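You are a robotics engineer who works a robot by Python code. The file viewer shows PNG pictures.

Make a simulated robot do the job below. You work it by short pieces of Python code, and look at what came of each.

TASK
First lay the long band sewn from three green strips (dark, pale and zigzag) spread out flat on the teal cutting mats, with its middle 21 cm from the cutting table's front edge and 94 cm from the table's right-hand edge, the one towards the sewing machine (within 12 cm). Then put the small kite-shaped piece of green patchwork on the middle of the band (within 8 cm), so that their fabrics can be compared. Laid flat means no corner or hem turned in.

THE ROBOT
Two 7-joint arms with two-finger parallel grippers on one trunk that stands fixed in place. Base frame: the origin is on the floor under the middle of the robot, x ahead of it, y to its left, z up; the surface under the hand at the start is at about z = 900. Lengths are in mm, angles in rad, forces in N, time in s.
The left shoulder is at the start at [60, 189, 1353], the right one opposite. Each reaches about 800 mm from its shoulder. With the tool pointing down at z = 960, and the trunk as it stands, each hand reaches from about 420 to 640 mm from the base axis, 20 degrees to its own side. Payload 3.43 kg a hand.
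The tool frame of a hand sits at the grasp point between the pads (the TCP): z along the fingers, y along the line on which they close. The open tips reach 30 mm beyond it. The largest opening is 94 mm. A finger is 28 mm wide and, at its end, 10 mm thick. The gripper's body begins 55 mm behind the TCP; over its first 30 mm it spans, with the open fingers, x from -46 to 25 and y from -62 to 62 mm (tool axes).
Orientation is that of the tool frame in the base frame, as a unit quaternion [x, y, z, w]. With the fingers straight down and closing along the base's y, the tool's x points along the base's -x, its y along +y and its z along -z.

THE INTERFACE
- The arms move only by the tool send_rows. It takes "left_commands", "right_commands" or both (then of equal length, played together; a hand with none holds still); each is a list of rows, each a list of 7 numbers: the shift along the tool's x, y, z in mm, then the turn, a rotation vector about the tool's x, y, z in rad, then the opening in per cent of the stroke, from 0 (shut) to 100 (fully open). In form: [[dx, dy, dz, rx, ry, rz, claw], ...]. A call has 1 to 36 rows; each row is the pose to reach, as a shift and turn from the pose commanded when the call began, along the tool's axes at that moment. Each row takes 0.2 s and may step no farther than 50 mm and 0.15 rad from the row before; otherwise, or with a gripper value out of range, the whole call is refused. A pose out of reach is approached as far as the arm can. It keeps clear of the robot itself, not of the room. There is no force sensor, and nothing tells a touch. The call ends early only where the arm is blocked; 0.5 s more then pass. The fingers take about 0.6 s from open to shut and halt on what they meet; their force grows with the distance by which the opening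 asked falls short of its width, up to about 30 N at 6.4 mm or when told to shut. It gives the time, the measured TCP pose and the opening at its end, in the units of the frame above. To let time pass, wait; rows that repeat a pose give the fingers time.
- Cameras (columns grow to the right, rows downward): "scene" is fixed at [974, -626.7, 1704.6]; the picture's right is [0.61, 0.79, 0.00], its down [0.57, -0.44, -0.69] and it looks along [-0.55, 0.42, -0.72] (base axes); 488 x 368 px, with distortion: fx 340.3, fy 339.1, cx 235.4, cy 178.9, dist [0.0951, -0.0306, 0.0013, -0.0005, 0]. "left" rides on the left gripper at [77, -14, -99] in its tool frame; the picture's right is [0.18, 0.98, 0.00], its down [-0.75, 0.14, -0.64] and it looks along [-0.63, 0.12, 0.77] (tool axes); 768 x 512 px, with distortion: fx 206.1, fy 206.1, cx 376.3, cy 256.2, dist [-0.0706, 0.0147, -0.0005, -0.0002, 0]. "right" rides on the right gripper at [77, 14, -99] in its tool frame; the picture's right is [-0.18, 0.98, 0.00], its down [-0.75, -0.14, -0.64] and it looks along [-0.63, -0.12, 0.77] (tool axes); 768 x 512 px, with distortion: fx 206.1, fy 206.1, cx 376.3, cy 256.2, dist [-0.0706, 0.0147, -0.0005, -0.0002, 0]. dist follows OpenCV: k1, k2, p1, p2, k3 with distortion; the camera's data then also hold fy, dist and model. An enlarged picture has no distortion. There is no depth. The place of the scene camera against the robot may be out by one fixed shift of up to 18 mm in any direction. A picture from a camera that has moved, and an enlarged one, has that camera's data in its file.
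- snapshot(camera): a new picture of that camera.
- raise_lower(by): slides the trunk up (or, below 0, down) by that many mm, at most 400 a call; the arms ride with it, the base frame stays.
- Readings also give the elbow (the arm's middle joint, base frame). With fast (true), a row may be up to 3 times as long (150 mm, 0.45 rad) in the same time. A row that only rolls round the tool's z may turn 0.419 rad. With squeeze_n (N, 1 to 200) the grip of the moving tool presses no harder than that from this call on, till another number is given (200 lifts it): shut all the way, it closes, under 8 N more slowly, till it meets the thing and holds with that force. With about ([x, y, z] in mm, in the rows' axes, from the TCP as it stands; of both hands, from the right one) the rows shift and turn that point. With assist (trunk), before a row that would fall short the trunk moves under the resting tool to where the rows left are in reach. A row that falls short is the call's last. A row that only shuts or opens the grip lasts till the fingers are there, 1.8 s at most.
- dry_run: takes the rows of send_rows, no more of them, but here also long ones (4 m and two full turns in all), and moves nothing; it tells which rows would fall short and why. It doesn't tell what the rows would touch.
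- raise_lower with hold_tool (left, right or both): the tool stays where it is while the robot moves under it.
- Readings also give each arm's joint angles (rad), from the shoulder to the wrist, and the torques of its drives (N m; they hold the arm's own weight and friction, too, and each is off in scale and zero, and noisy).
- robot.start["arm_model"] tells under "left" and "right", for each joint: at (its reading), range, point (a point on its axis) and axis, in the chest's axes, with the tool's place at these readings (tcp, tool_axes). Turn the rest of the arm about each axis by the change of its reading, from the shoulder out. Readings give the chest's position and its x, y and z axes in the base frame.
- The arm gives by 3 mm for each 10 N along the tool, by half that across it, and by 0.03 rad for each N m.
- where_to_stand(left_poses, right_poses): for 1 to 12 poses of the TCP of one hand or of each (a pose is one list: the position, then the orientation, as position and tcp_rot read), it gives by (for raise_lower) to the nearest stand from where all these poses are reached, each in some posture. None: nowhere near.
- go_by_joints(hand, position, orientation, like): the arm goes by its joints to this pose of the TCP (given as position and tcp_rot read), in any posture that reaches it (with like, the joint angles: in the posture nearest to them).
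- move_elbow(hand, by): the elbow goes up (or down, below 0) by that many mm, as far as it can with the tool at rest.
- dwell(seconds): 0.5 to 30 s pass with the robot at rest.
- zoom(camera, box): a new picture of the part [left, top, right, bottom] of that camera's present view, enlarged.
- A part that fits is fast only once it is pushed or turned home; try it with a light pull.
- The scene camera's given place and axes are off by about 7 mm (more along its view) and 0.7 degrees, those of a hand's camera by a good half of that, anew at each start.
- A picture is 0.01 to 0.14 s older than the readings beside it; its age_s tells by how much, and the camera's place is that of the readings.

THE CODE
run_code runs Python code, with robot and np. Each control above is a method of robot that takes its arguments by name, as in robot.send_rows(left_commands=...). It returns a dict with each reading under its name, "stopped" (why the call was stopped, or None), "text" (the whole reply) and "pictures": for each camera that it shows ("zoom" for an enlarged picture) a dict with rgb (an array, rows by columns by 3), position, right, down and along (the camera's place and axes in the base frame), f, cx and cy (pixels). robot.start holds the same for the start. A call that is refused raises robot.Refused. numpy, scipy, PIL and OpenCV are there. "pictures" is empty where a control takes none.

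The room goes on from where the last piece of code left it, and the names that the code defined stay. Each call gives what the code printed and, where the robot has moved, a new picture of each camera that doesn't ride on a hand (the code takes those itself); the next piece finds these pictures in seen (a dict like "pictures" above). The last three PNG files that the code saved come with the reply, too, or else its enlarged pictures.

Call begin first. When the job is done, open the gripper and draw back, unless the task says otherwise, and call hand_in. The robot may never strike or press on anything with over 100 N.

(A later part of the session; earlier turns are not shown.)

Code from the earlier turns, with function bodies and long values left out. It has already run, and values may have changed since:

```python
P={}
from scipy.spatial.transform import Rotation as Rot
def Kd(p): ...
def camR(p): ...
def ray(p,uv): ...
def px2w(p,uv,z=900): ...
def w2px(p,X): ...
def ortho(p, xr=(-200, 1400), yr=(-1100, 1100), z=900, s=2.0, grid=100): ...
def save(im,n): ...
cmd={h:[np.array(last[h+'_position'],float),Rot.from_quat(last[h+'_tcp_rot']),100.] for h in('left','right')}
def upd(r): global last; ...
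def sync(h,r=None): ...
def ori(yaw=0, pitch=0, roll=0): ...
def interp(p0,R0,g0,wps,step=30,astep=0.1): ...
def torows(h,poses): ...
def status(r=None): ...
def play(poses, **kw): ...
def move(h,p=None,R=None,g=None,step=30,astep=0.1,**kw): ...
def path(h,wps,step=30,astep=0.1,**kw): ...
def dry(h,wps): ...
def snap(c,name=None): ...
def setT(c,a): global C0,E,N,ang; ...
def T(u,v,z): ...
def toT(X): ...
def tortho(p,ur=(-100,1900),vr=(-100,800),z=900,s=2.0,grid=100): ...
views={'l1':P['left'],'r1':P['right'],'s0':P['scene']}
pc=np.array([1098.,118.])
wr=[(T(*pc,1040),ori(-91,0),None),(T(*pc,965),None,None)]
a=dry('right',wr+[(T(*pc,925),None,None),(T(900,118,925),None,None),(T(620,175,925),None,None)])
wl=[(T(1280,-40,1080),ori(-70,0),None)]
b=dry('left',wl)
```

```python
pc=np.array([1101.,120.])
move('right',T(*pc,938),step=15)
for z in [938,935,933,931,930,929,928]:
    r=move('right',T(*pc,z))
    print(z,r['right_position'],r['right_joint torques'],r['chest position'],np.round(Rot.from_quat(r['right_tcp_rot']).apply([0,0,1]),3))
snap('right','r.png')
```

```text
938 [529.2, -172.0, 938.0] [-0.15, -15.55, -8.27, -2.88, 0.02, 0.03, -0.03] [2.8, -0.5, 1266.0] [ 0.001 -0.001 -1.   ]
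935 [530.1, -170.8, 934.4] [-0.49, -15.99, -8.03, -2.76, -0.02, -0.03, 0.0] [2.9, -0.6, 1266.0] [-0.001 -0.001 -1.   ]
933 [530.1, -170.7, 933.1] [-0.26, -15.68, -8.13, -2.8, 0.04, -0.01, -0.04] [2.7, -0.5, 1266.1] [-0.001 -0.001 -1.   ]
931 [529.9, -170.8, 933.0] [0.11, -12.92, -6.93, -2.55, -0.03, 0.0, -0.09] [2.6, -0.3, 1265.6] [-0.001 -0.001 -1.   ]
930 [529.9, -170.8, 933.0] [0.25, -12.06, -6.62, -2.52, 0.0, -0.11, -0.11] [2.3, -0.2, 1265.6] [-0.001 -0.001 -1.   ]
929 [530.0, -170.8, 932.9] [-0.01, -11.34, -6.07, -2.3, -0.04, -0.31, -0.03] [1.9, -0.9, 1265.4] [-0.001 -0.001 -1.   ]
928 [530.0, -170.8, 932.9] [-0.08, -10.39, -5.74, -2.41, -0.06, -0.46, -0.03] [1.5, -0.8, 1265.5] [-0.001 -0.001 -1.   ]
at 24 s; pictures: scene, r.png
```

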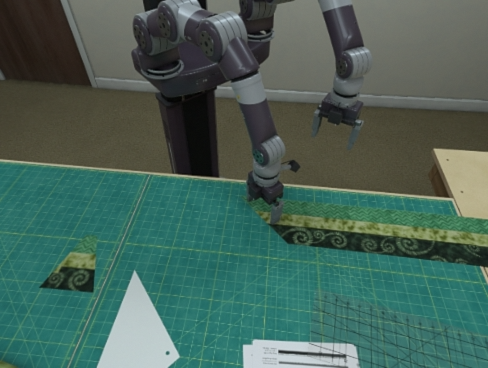

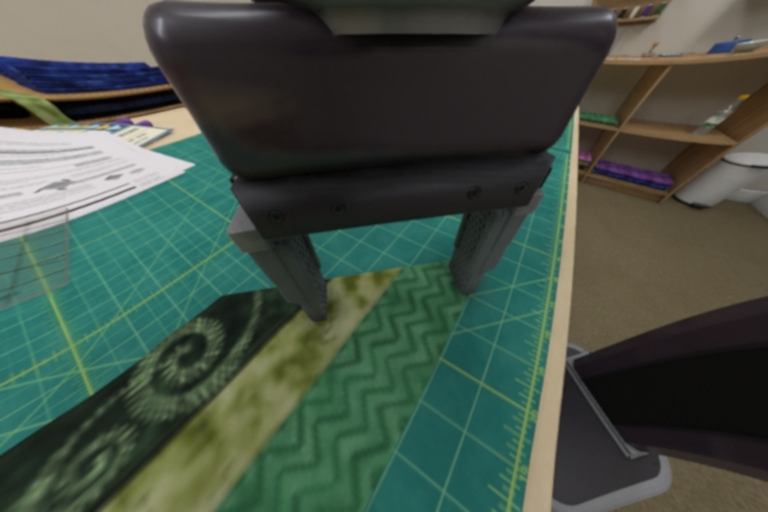

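```python
ZP=930.5
move('right',T(*pc,ZP))
r=move('right',T(pc[0]-30,pc[1],ZP),step=5)
print(r['right_position'],r['right_joint torques'],toT(np.array(r['right_position'])))
snap('right','r.png'); save(tortho(P['right'],ur=(900,1300),vr=(-50,300),s=0.5,grid=50),'ro.png')
snap('left'); save(tortho(P['left'],ur=(900,1900),vr=(-50,400),s=1),'lo.png')
```

```text
[509.8, -191.8, 932.9] [0.7, -11.97, -5.39, -1.39, -0.32, 0.32, -0.07] [[1073.59823629  119.46592415]]
at 26 s; pictures: scene, r.png, ro.png, lo.png
```

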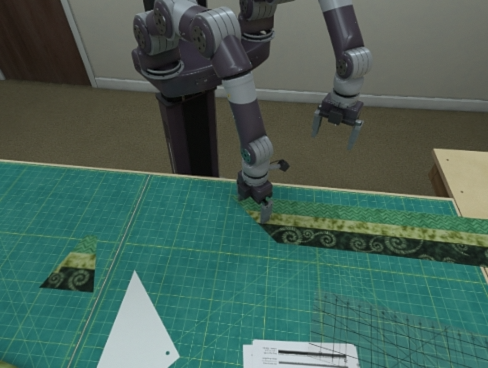

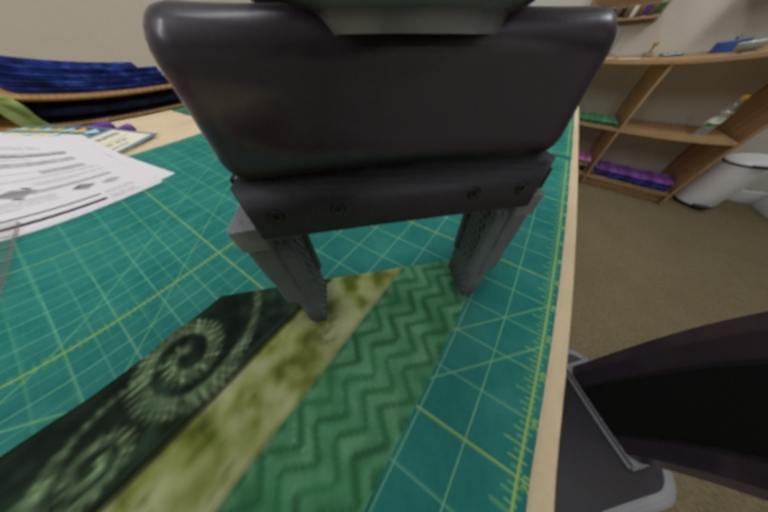

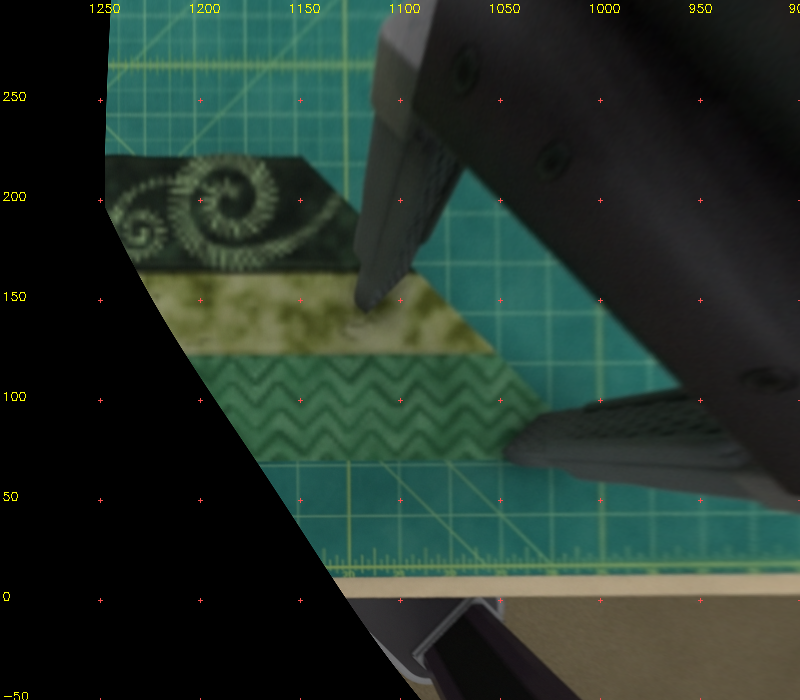

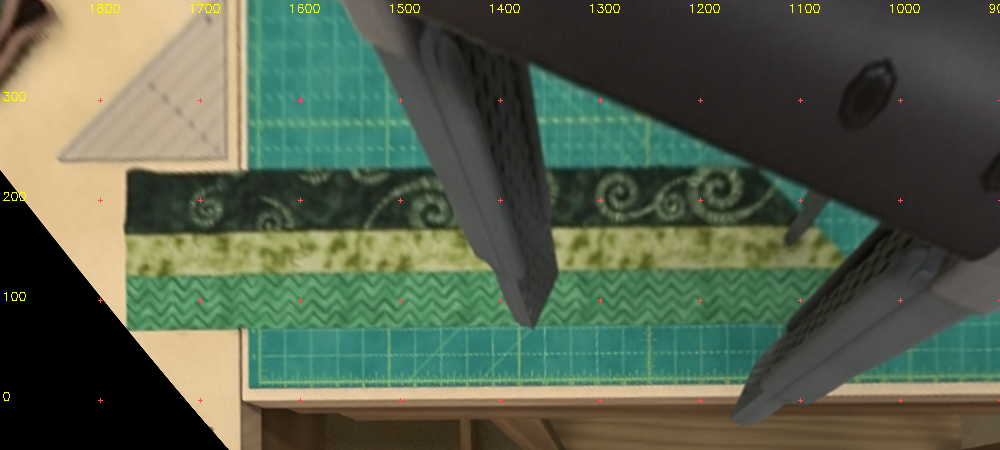

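```python
r=move('right',T(pc[0]-170,pc[1]+3,ZP),step=8)
print(r['right_position'],r['right_joint torques'],toT(np.array(r['right_position'])))
snap('right','r.png'); save(tortho(P['right'],ur=(750,1150),vr=(-50,300),s=0.5,grid=50),'ro.png')
snap('left'); save(tortho(P['left'],ur=(800,1900),vr=(-50,400),s=1),'lo.png')
```

```text
[412.4, -292.9, 933.0] [0.34, -10.78, -5.09, -0.5, -0.11, 0.25, 0.02] [[933.2423203  122.32719076]]
at 30 s; pictures: scene, r.png, ro.png, lo.png
```

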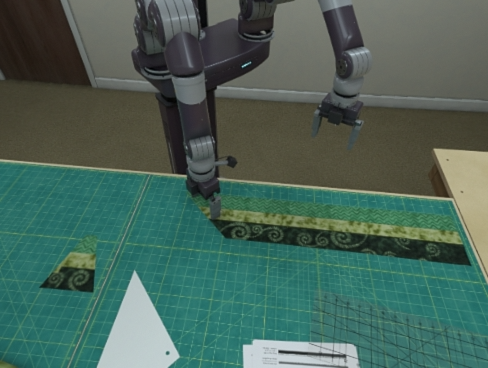

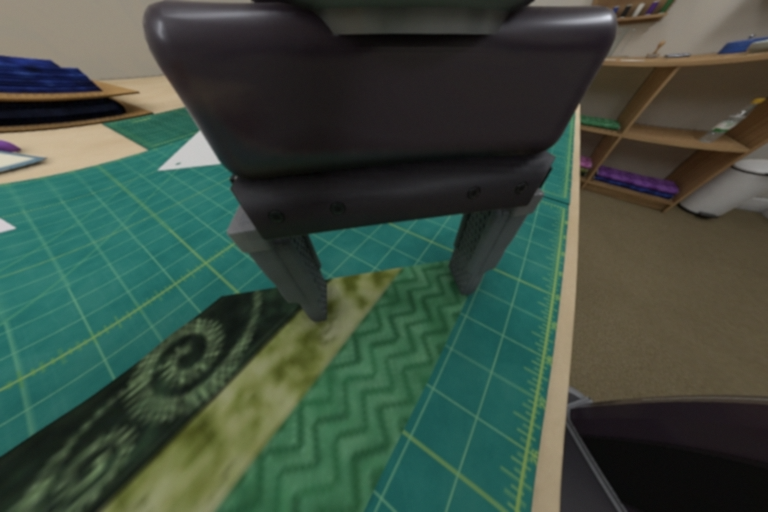

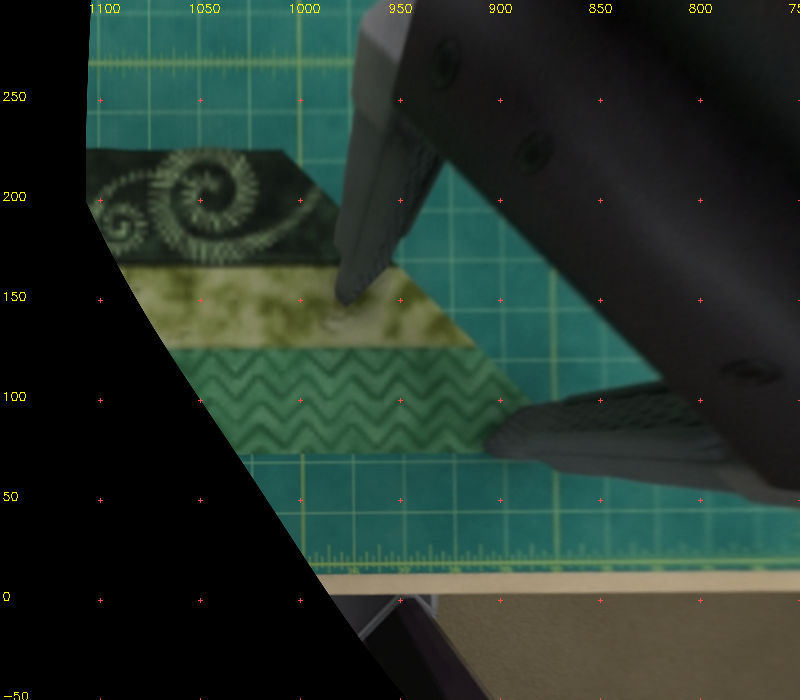

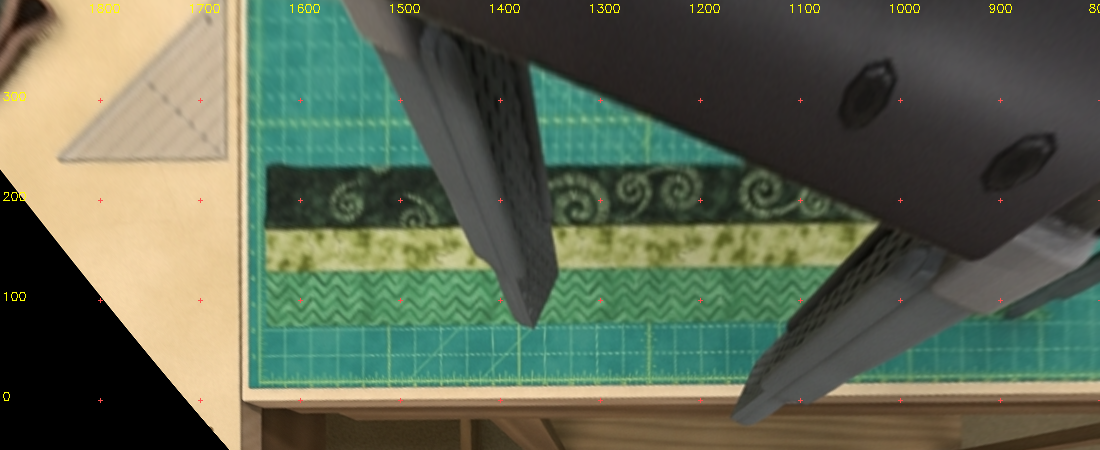

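```python
r=move('right',T(pc[0]-280,pc[1]+28,ZP),step=8)
print(r['right_position'],r['right_joint torques'],toT(np.array(r['right_position'])))
snap('right','r.png'); save(tortho(P['right'],ur=(650,1050),vr=(0,350),s=0.5,grid=50),'ro.png')
snap('scene'); save(tortho(P['scene'],ur=(500,1700),vr=(-50,450),s=1),'so.png')
```

```text
[351.5, -388.2, 932.8] [1.09, -10.2, -5.07, -1.14, -0.2, -0.22, -0.05] [[822.8348635  146.84439864]]
at 34 s; pictures: scene, r.png, ro.png, so.png
```

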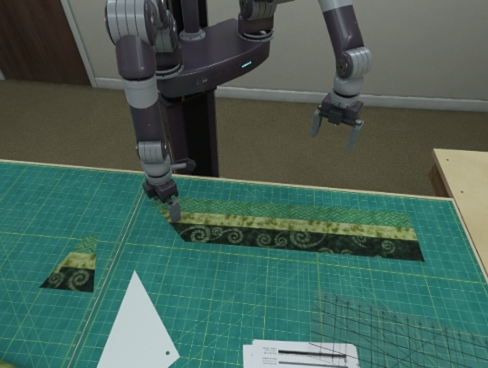

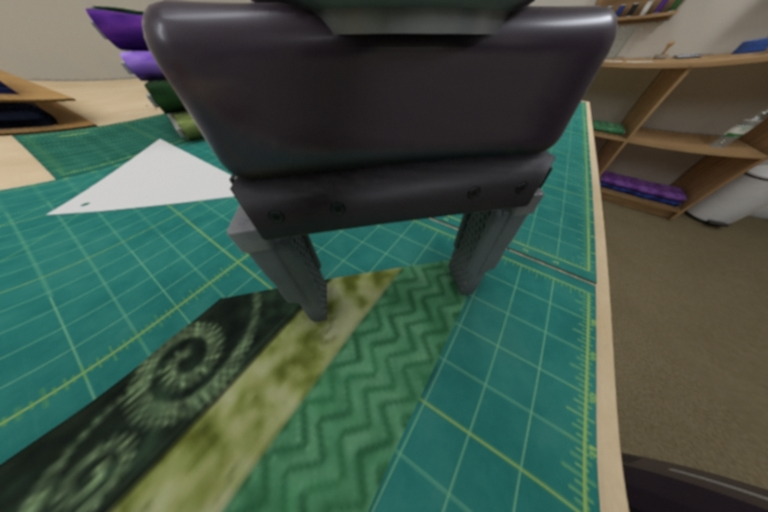

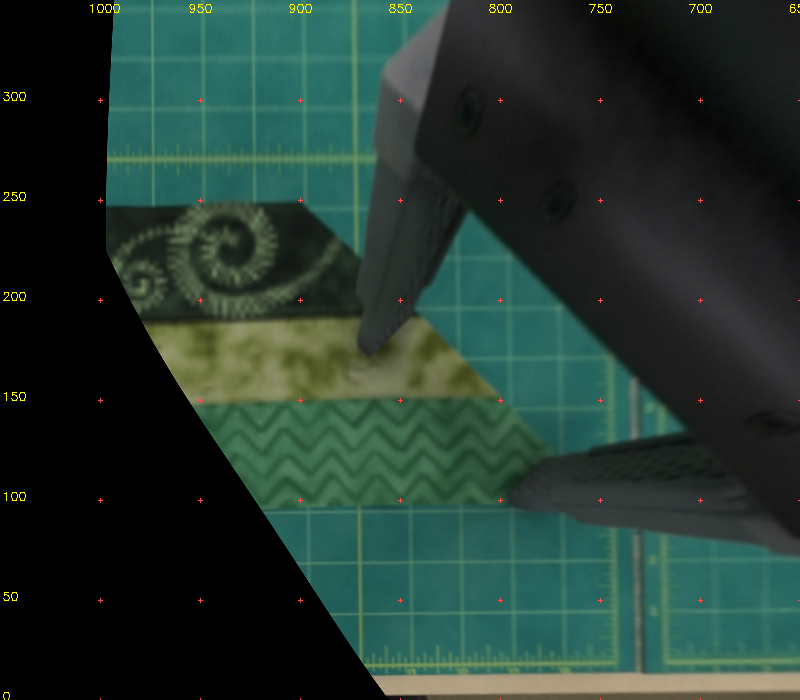

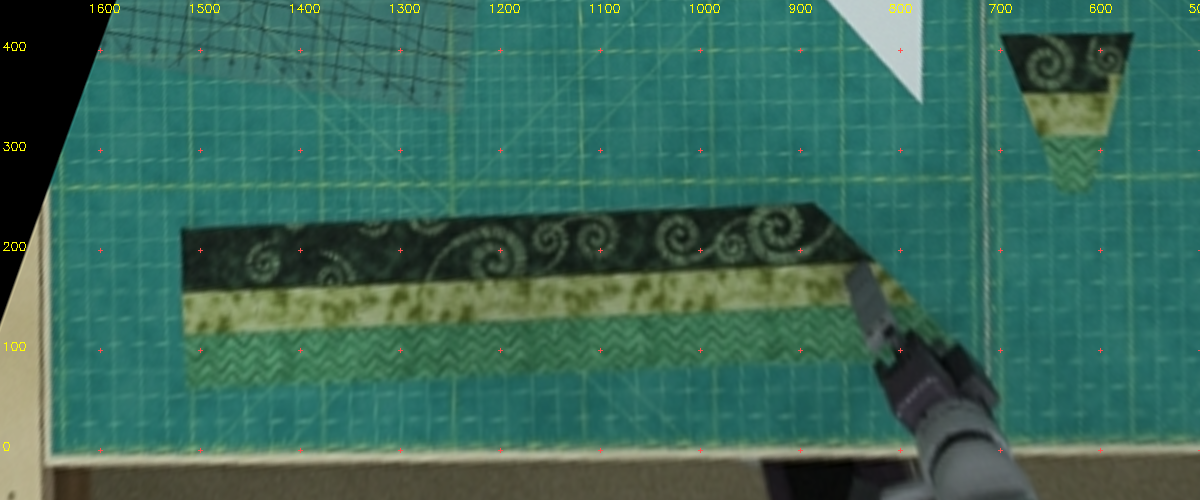

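```python
r=move('right',T(pc[0]-365,pc[1]+55,ZP),step=6)
print(r['right_position'],r['right_joint torques'],toT(np.array(r['right_position'])))
snap('right','r.png')
snap('scene'); save(tortho(P['scene'],ur=(500,1700),vr=(-50,450),s=1),'so.png')
z=robot.zoom(camera='scene',box=[90,170,210,260]); save(z['pictures']['zoom']['rgb'],'z.png')
```

```text
[311.3, -467.4, 933.5] [0.85, -11.18, -6.22, -1.89, -0.2, -0.19, -0.02] [[738.45457362 174.56887665]]
at 37 s; pictures: scene, r.png, so.png, z.png
```

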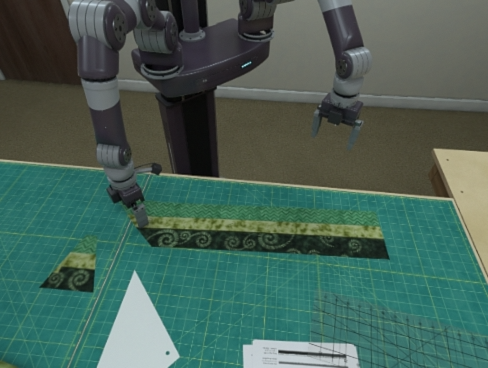

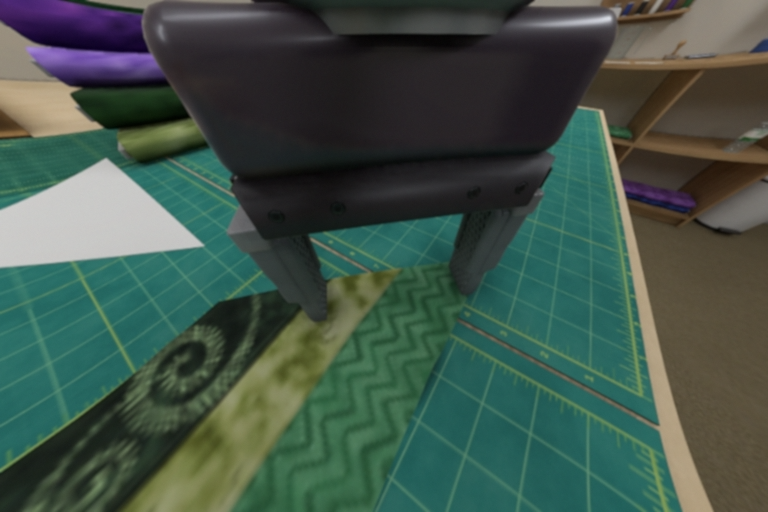

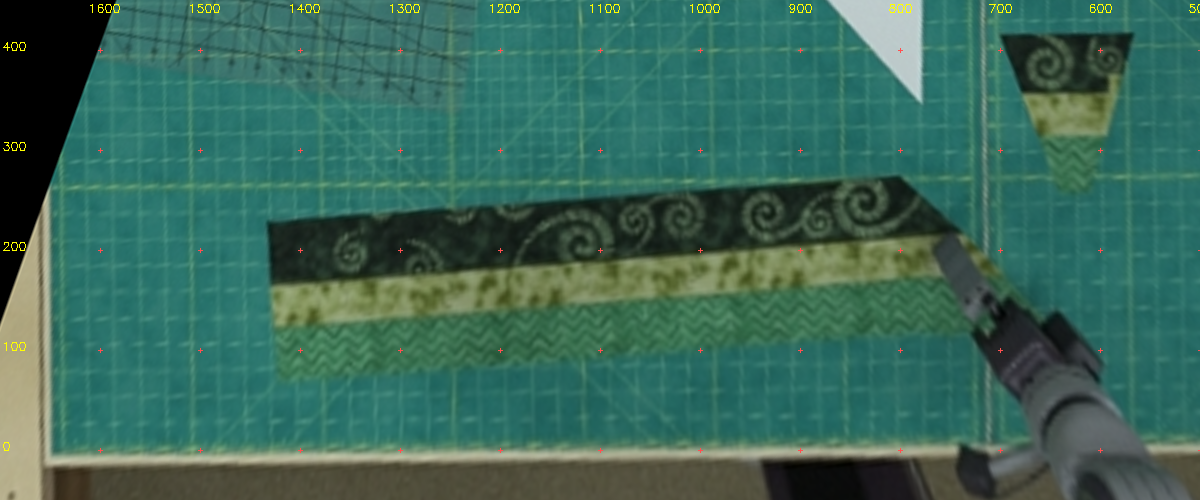

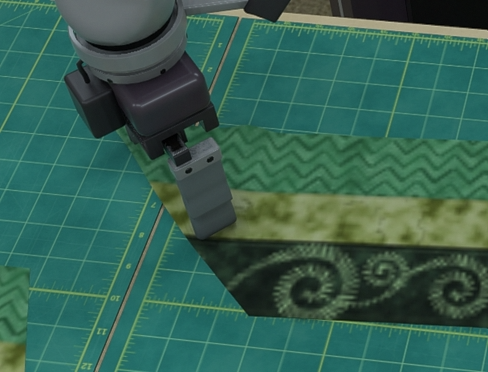

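```python
r=move('right',T(pc[0]-465,pc[1]+57,ZP),step=6)
print(r['right_position'],r['right_joint torques'],toT(np.array(r['right_position'])))
move('right',T(pc[0]-464,pc[1]+57,945),step=4)
move('right',T(pc[0]-464,pc[1]+40,1040),step=25)
move('right',T(720,130,1080),ori(-45))
status()
snap('right','r.png'); save(tortho(P['right'],ur=(450,1050),vr=(0,450),s=0.6,grid=50),'ro.png')
snap('scene'); save(tortho(P['scene'],ur=(450,1650),vr=(-50,450),s=1),'so.png')
```

```text
[241.6, -540.2, 933.2] [1.11, -11.36, -5.6, -1.57, -0.25, -0.36, -0.05] [[637.69583659 176.93676836]]
left [ 543.5   67.8 1080.6] cmd [ 543.4   66.8 1080. ] z [ 0. -0. -1.] y [ 0.94  0.34 -0.  ] dR 0.003 w 93.7 q [-0.243, 1.009, -0.229, 1.515, 0.005, 0.845, -0.983]
right [ 266.  -446.7 1080. ] cmd [ 266.8 -448.9 1080. ] z [ 0. -0. -1.] y [ 0.71  0.71 -0.  ] dR 0.005 w 94.0 q [0.897, 0.337, 0.356, 2.004, -0.002, 0.44, -0.112]
chest [2.5, 0.8, 1265.3] t 46.1
at 46 s; pictures: scene, r.png, ro.png, so.png
```

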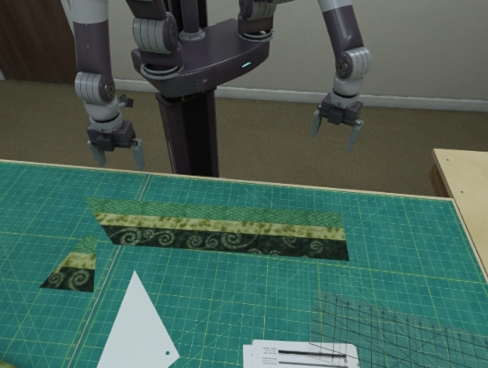

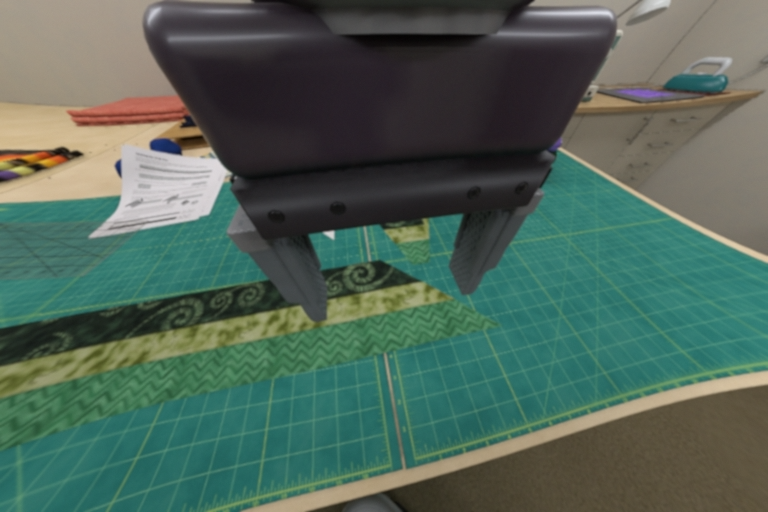

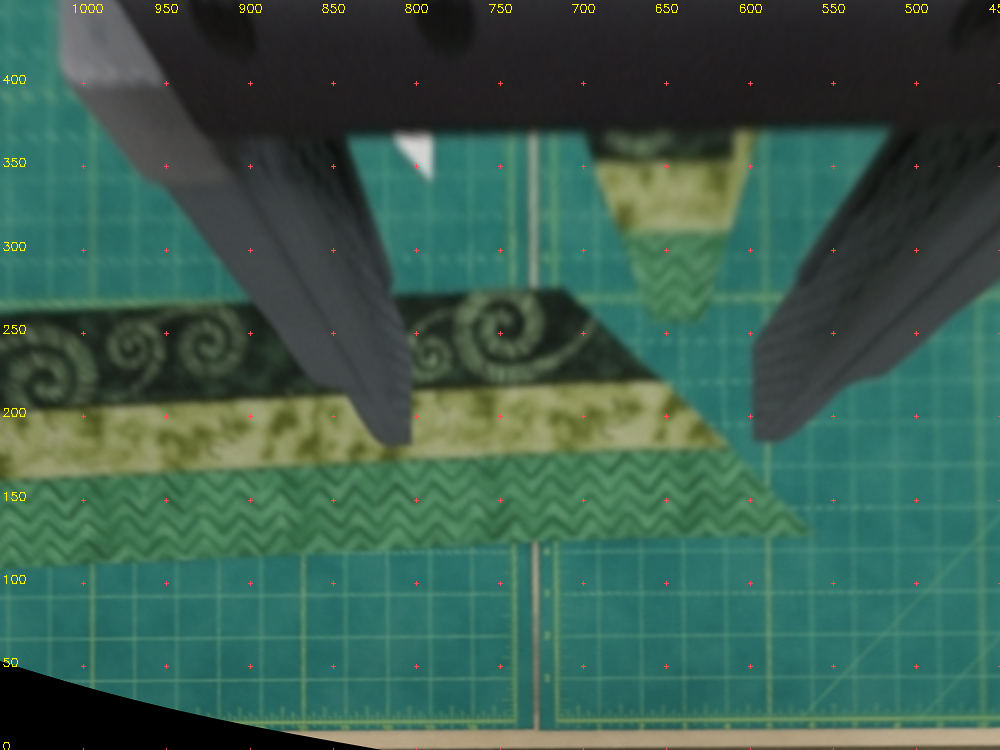

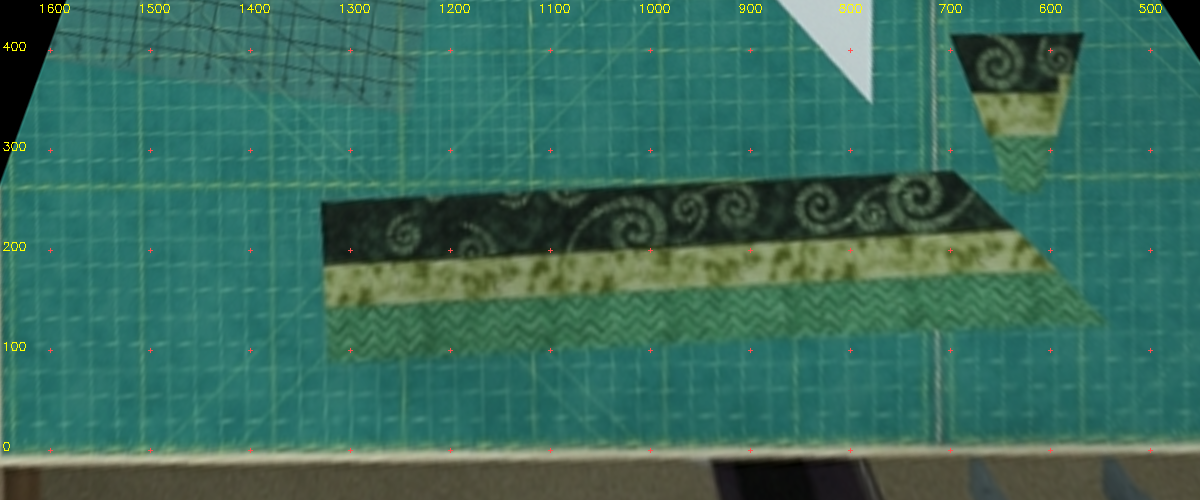

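```python
kc=np.array([647.,345.])
w=[(T(*kc,1020),ori(-45),50),(T(*kc,960),None,None)]
a=dry('right',w+[(T(*kc,928),None,None),(T(*kc,1020),None,None),(T(970,190,1020),None,None),(T(970,190,930),None,None)])
if 'every row' in a['text']:
    path('right',w); status()
    snap('right','r.png'); save(tortho(P['right'],ur=(500,800),vr=(200,500),z=902,s=0.4,grid=50),'ro.png')
```

```text
every row is in reach
left [ 543.9   67.7 1080.7] cmd [ 543.4   66.8 1080. ] z [ 0. -0. -1.] y [ 0.94  0.34 -0.  ] dR 0.003 w 93.7 q [-0.241, 1.005, -0.229, 1.52, 0.007, 0.841, -0.984]
right [ 365.6 -650.   960.5] cmd [ 366.8 -652.7  960. ] z [ 0.  0. -1.] y [0.71 0.71 0.  ] dR 0.005 w 47.1 q [0.988, 1.333, -0.002, 0.904, 0.005, 0.902, -0.209]
chest [2.9, -2.8, 1265.2] t 48.7
at 49 s; pictures: scene, r.png, ro.png
```

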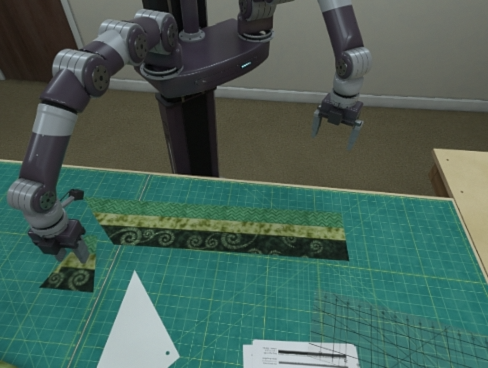

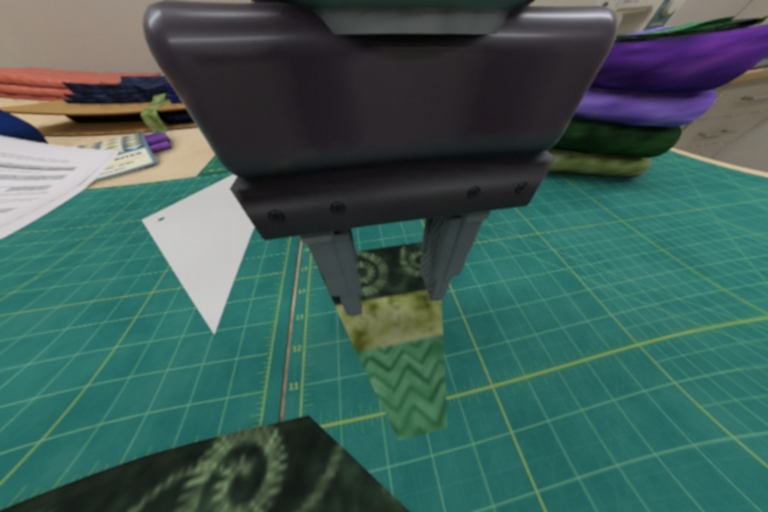

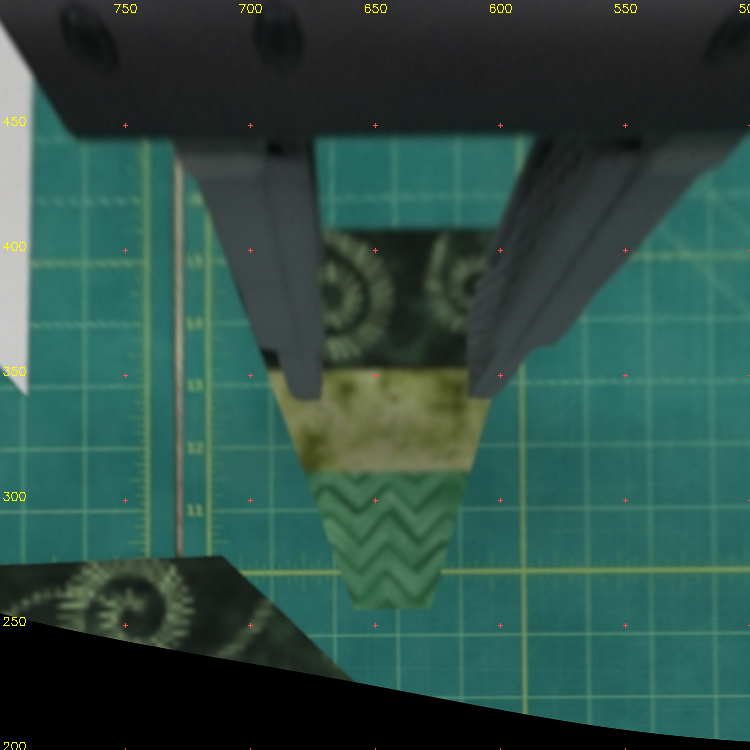

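```python
kc=np.array([646.,348.])
move('right',T(*kc,940),g=44,step=10)
for z in [936,934,932,930.5]:
    r=move('right',T(*kc,z))
    print(z,r['right_position'],r['right_joint torques'],r['right_grip_width'])
def gripto(h,g,n,**kw):
    p,R,g0=cmd[h]
    return play({h:[(p,R,g0+(g-g0)*(i+1)/n) for i in range(n)]},**kw)
r=gripto('right',20,4); print(r['right_position'],r['right_joint torques'],r['right_grip_width'])
snap('right','r.png')
z=robot.zoom(camera='scene',box=[20,215,130,298]); save(z['pictures']['zoom']['rgb'],'z.png')
```

```text
936 [367.8, -653.3, 936.6] [-0.38, -17.65, -9.45, -4.07, 0.03, -0.01, -0.01] 41.7
934 [368.1, -654.5, 933.7] [0.03, -17.61, -9.6, -4.11, 0.02, -0.05, -0.04] 41.7
932 [368.4, -654.4, 932.3] [0.06, -17.06, -9.27, -4.15, 0.03, -0.09, -0.09] 41.7
930.5 [368.3, -654.2, 932.2] [-0.71, -14.92, -7.93, -3.12, 0.22, 0.08, -0.08] 41.7
[368.5, -654.3, 932.2] [0.19, -14.83, -7.9, -3.34, -0.1, -0.04, -0.07] 17.9
at 54 s; pictures: scene, r.png, z.png
```

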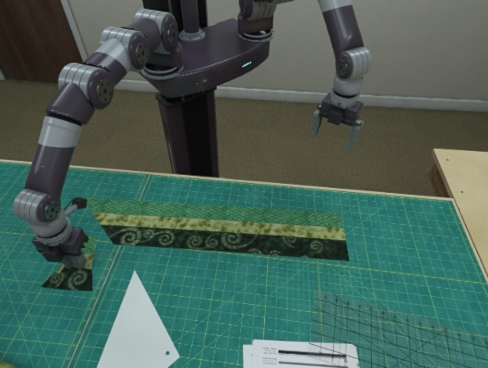

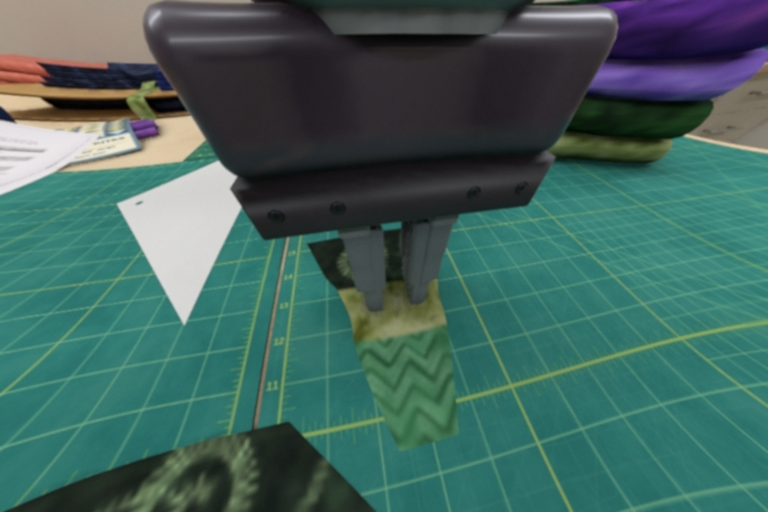

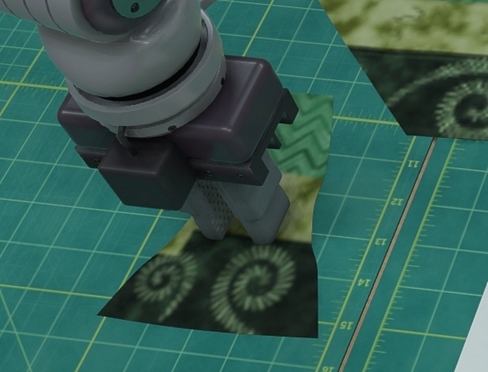

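```python
r=gripto('right',0,4); r=gripto('right',0,2); print(r['right_position'],r['right_joint torques'],r['right_grip_width'])
z=robot.zoom(camera='right',box=[290,160,510,340]); save(z['pictures']['zoom']['rgb'][::-1,::-1].copy(),'z0.png')
r=move('right',T(*kc,948),step=4); print(r['right_position'],r['right_joint torques'],r['right_grip_width'])
snap('right','r.png')
z=robot.zoom(camera='scene',box=[20,215,130,298]); save(z['pictures']['zoom']['rgb'],'z.png')
```

```text
[368.7, -654.3, 932.2] [-0.31, -14.83, -7.77, -3.17, 0.05, 0.06, -0.02] 0.0
[368.9, -654.8, 948.2] [-0.01, -17.48, -9.77, -4.44, -0.02, 0.12, -0.02] 0.0
at 58 s; pictures: scene, z0.png, r.png, z.png
```

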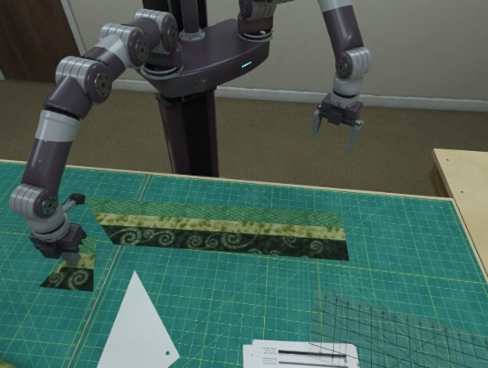

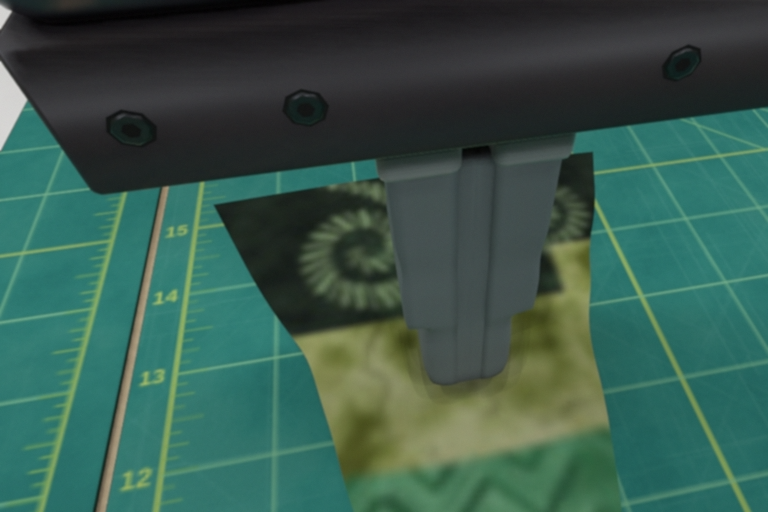

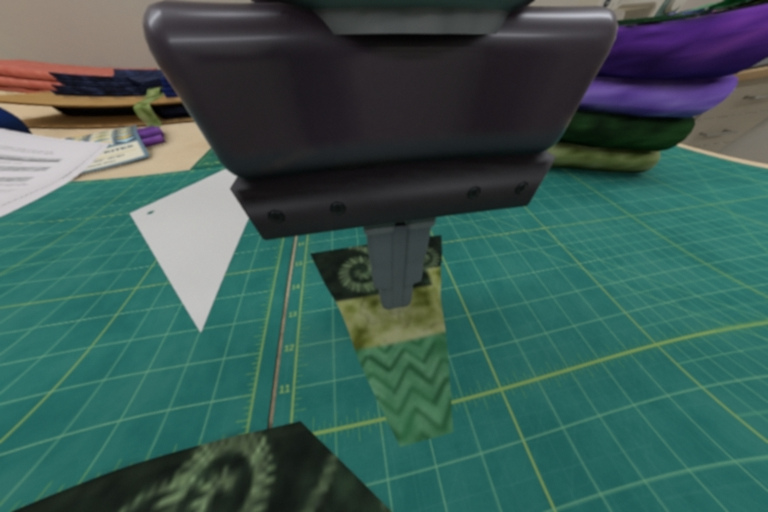

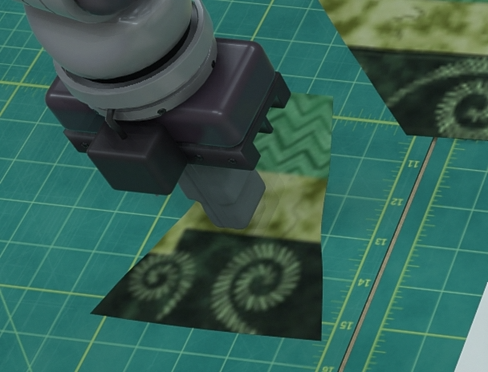

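```python
kc=np.array([645.,340.])
w=[(T(*kc,975),None,None),(T(*kc,975),ori(-135),94),(T(*kc,942),None,None)]
a=dry('right',w+[(T(*kc,927),None,None)])
if 'every row' in a['text']:
    path('right',w,astep=0.14)
    for z in [935,932,930,929]:
        r=move('right',T(*kc,z))
        print(z,r['right_position'],r['right_joint torques'],r['right_grip_width'])
    snap('right','r0.png')
    r=gripto('right',66,4); print(r['right_position'],r['right_joint torques'],r['right_grip_width'])
    z=robot.zoom(camera='right',box=[260,150,540,360]); save(z['pictures']['zoom']['rgb'][::-1,::-1].copy(),'z0.png')
    z=robot.zoom(camera='scene',box=[20,215,130,298]); save(z['pictures']['zoom']['rgb'],'z.png')
```

```text
every row is in reach
935 [362.8, -649.1, 936.6] [-0.19, -17.85, -9.1, -4.04, 0.01, -0.04, -0.08] 88.1
932 [360.8, -651.2, 932.6] [-0.12, -17.01, -9.03, -4.03, -0.05, -0.11, 0.0] 88.1
930 [360.8, -651.1, 932.5] [-0.57, -15.1, -8.27, -3.4, -0.07, -0.1, 0.02] 88.1
929 [360.9, -651.2, 932.5] [-0.27, -13.74, -7.33, -3.56, -0.05, -0.43, 0.01] 88.1
[362.0, -650.3, 933.5] [-0.47, -13.92, -6.61, -2.49, 0.11, -0.02, 0.01] 60.3
at 65 s; pictures: scene, r0.png, z0.png, z.png
```

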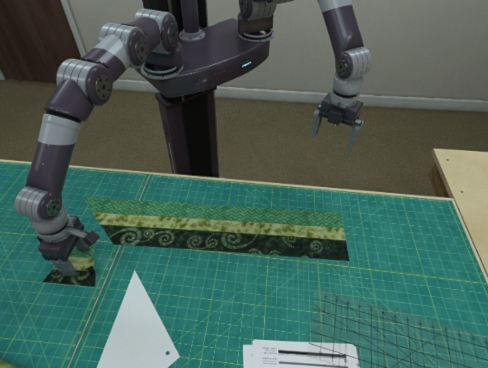

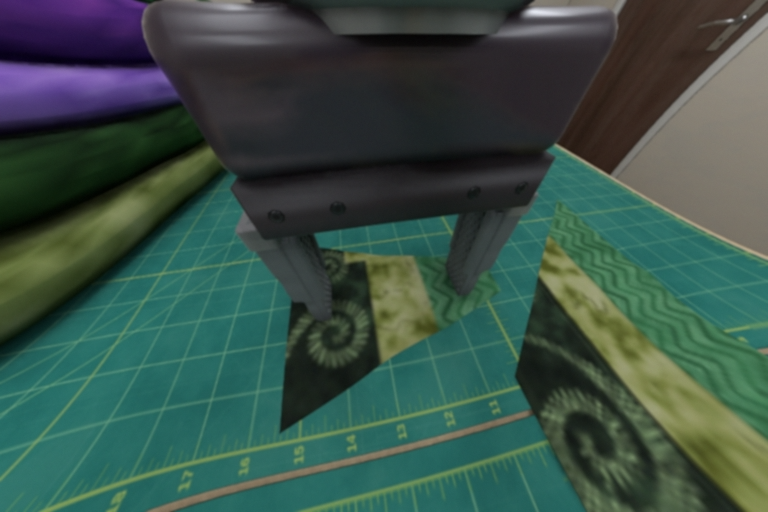

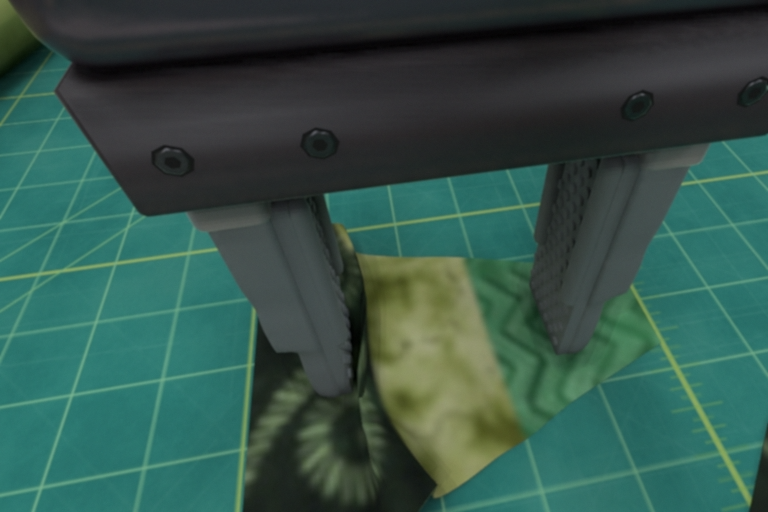

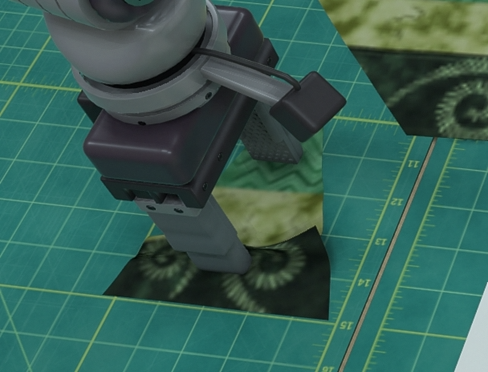

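```python
r=gripto('right',30,6); print(r['right_position'],r['right_joint torques'],r['right_grip_width'])
z=robot.zoom(camera='right',box=[260,150,540,360]); save(z['pictures']['zoom']['rgb'][::-1,::-1].copy(),'z0.png')
r=gripto('right',0,6); r=gripto('right',0,2); print(r['right_position'],r['right_joint torques'],r['right_grip_width'])
r=move('right',T(*kc,955),step=5); print(r['right_position'],r['right_joint torques'],r['right_grip_width'])
z=robot.zoom(camera='right',box=[240,170,560,410]); save(z['pictures']['zoom']['rgb'][::-1,::-1].copy(),'z1.png')
z=robot.zoom(camera='scene',box=[20,215,130,298]); save(z['pictures']['zoom']['rgb'],'z.png')
```

```text
[361.8, -650.4, 933.5] [-0.65, -13.59, -6.72, -2.77, 0.07, -0.07, -0.03] 28.0
[361.9, -650.6, 933.5] [0.32, -13.72, -6.97, -2.68, -0.09, -0.01, -0.07] 2.5
[360.8, -650.0, 955.2] [-0.12, -17.2, -9.49, -4.51, 0.01, 0.12, -0.01] 2.5
at 73 s; pictures: scene, z0.png, z1.png, z.png
```

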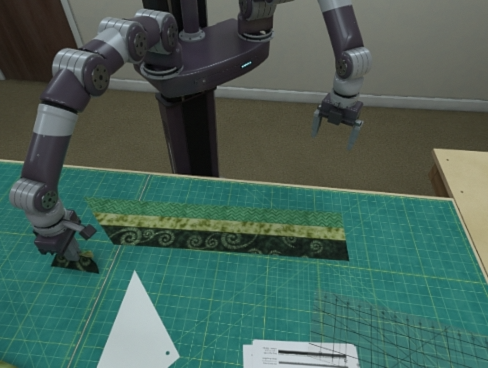

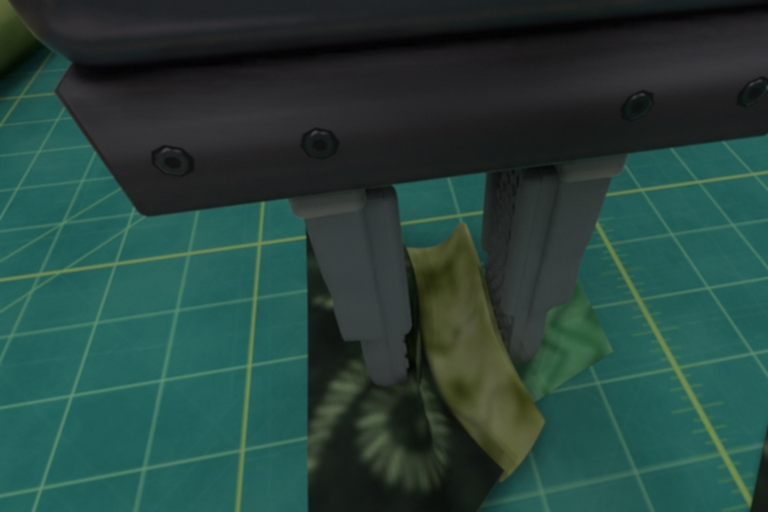

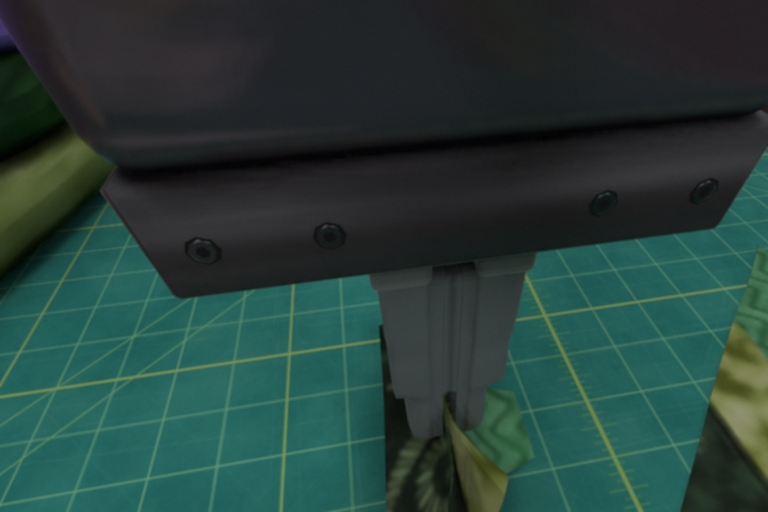

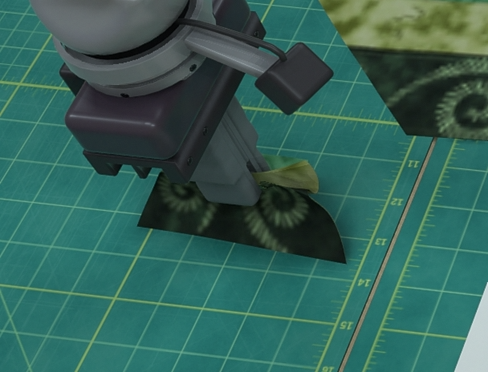

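```python
tc=np.array([970.,189.])
w=[(T(*kc,1000),None,None),(T(*tc,1000),ori(-47),None),(T(*tc,965),None,None)]
a=dry('right',w+[(T(*tc,929),None,None)])
if 'every row' in a['text']:
    path('right',w,step=18,astep=0.09); status()
    snap('right','r.png'); save(tortho(P['right'],ur=(770,1170),vr=(50,350),z=902,s=0.5,grid=50),'ro.png')
    uv=w2px(P['scene'],T(*tc,930))[0]
    sbox=[int(uv[0]-55),int(uv[1]-41),int(uv[0]+55),int(uv[1]+42)]
    z=robot.zoom(camera='scene',box=sbox); save(z['pictures']['zoom']['rgb'],'z.png')
```

```text
every row is in reach
left [ 544.3   67.1 1080. ] cmd [ 543.4   66.8 1080. ] z [ 0. -0. -1.] y [ 0.94  0.34 -0.  ] dR 0.003 w 93.7 q [-0.243, 1.004, -0.229, 1.52, 0.005, 0.841, -0.981]
right [ 484.1 -312.1  964.7] cmd [ 485.5 -314.2  965. ] z [ 0.  0. -1.] y [0.73 0.68 0.  ] dR 0.005 w 2.5 q [0.283, 0.864, 0.333, 1.457, 0.003, 0.48, 0.532]
chest [3.5, -1.5, 1266.0] t 78.1
at 79 s; pictures: scene, r.png, ro.png, z.png
```

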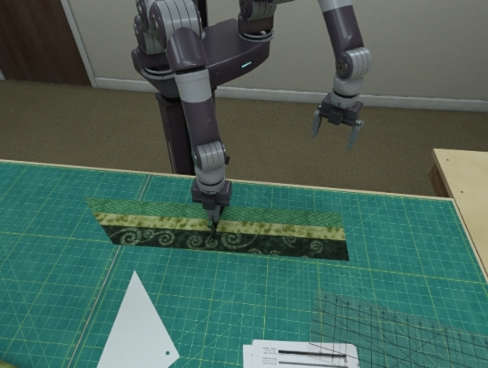

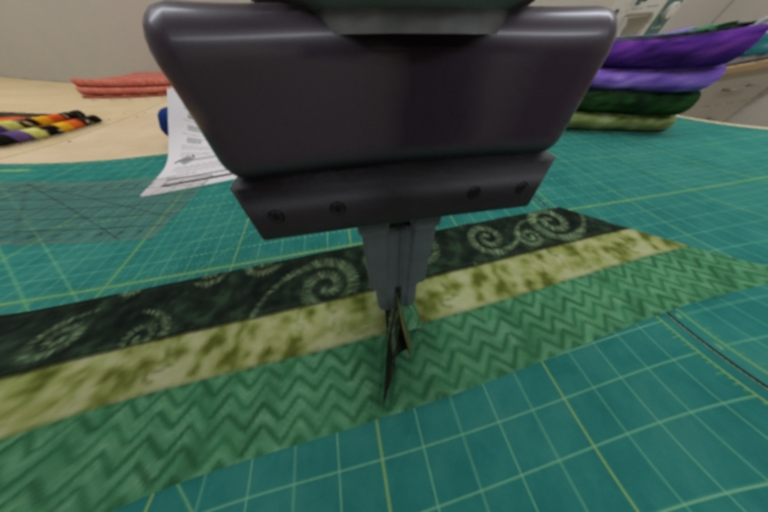

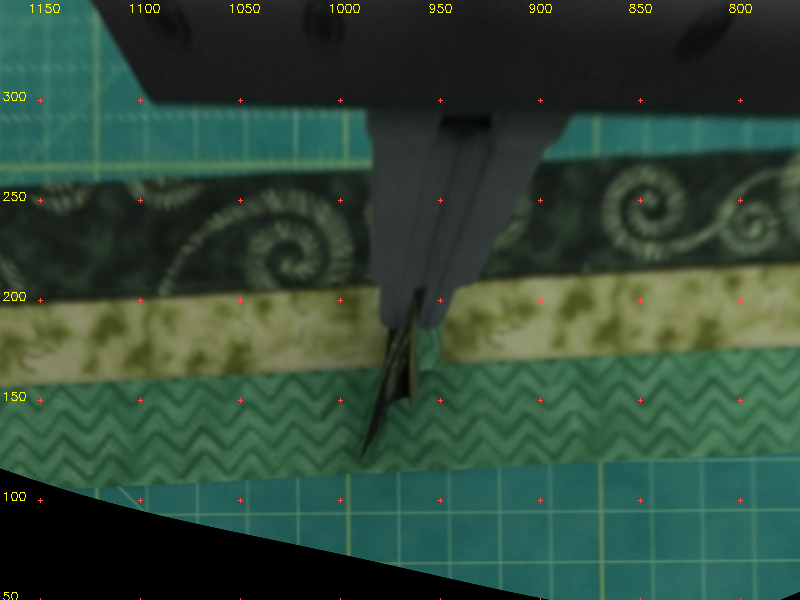

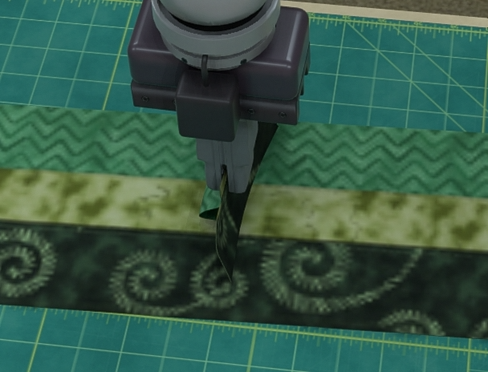

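```python
def look(tag=''):
    z=robot.zoom(camera='right',box=[270,100,470,250]); save(z['pictures']['zoom']['rgb'][::-1,::-1].copy(),f'zr{tag}.png')
    uv=w2px(P['scene'],T(*tc,915))[0]
    z=robot.zoom(camera='scene',box=[int(uv[0]-40),int(uv[1]-32),int(uv[0]+42),int(uv[1]+30)]); save(z['pictures']['zoom']['rgb'],f'zs{tag}.png')
wl=[(T(1130,-90,1000),ori(-60,10),None)]
b=dry('left',wl)
if 'every row' in b['text']: path('left',wl)
look()
p=snap('left','l.png')
print(w2px(p,T(*tc,925)))
```

```text
every row is in reach
[[308.11224435 318.64387993]]
at 80 s; pictures: scene, zr.png, zs.png, l.png
```

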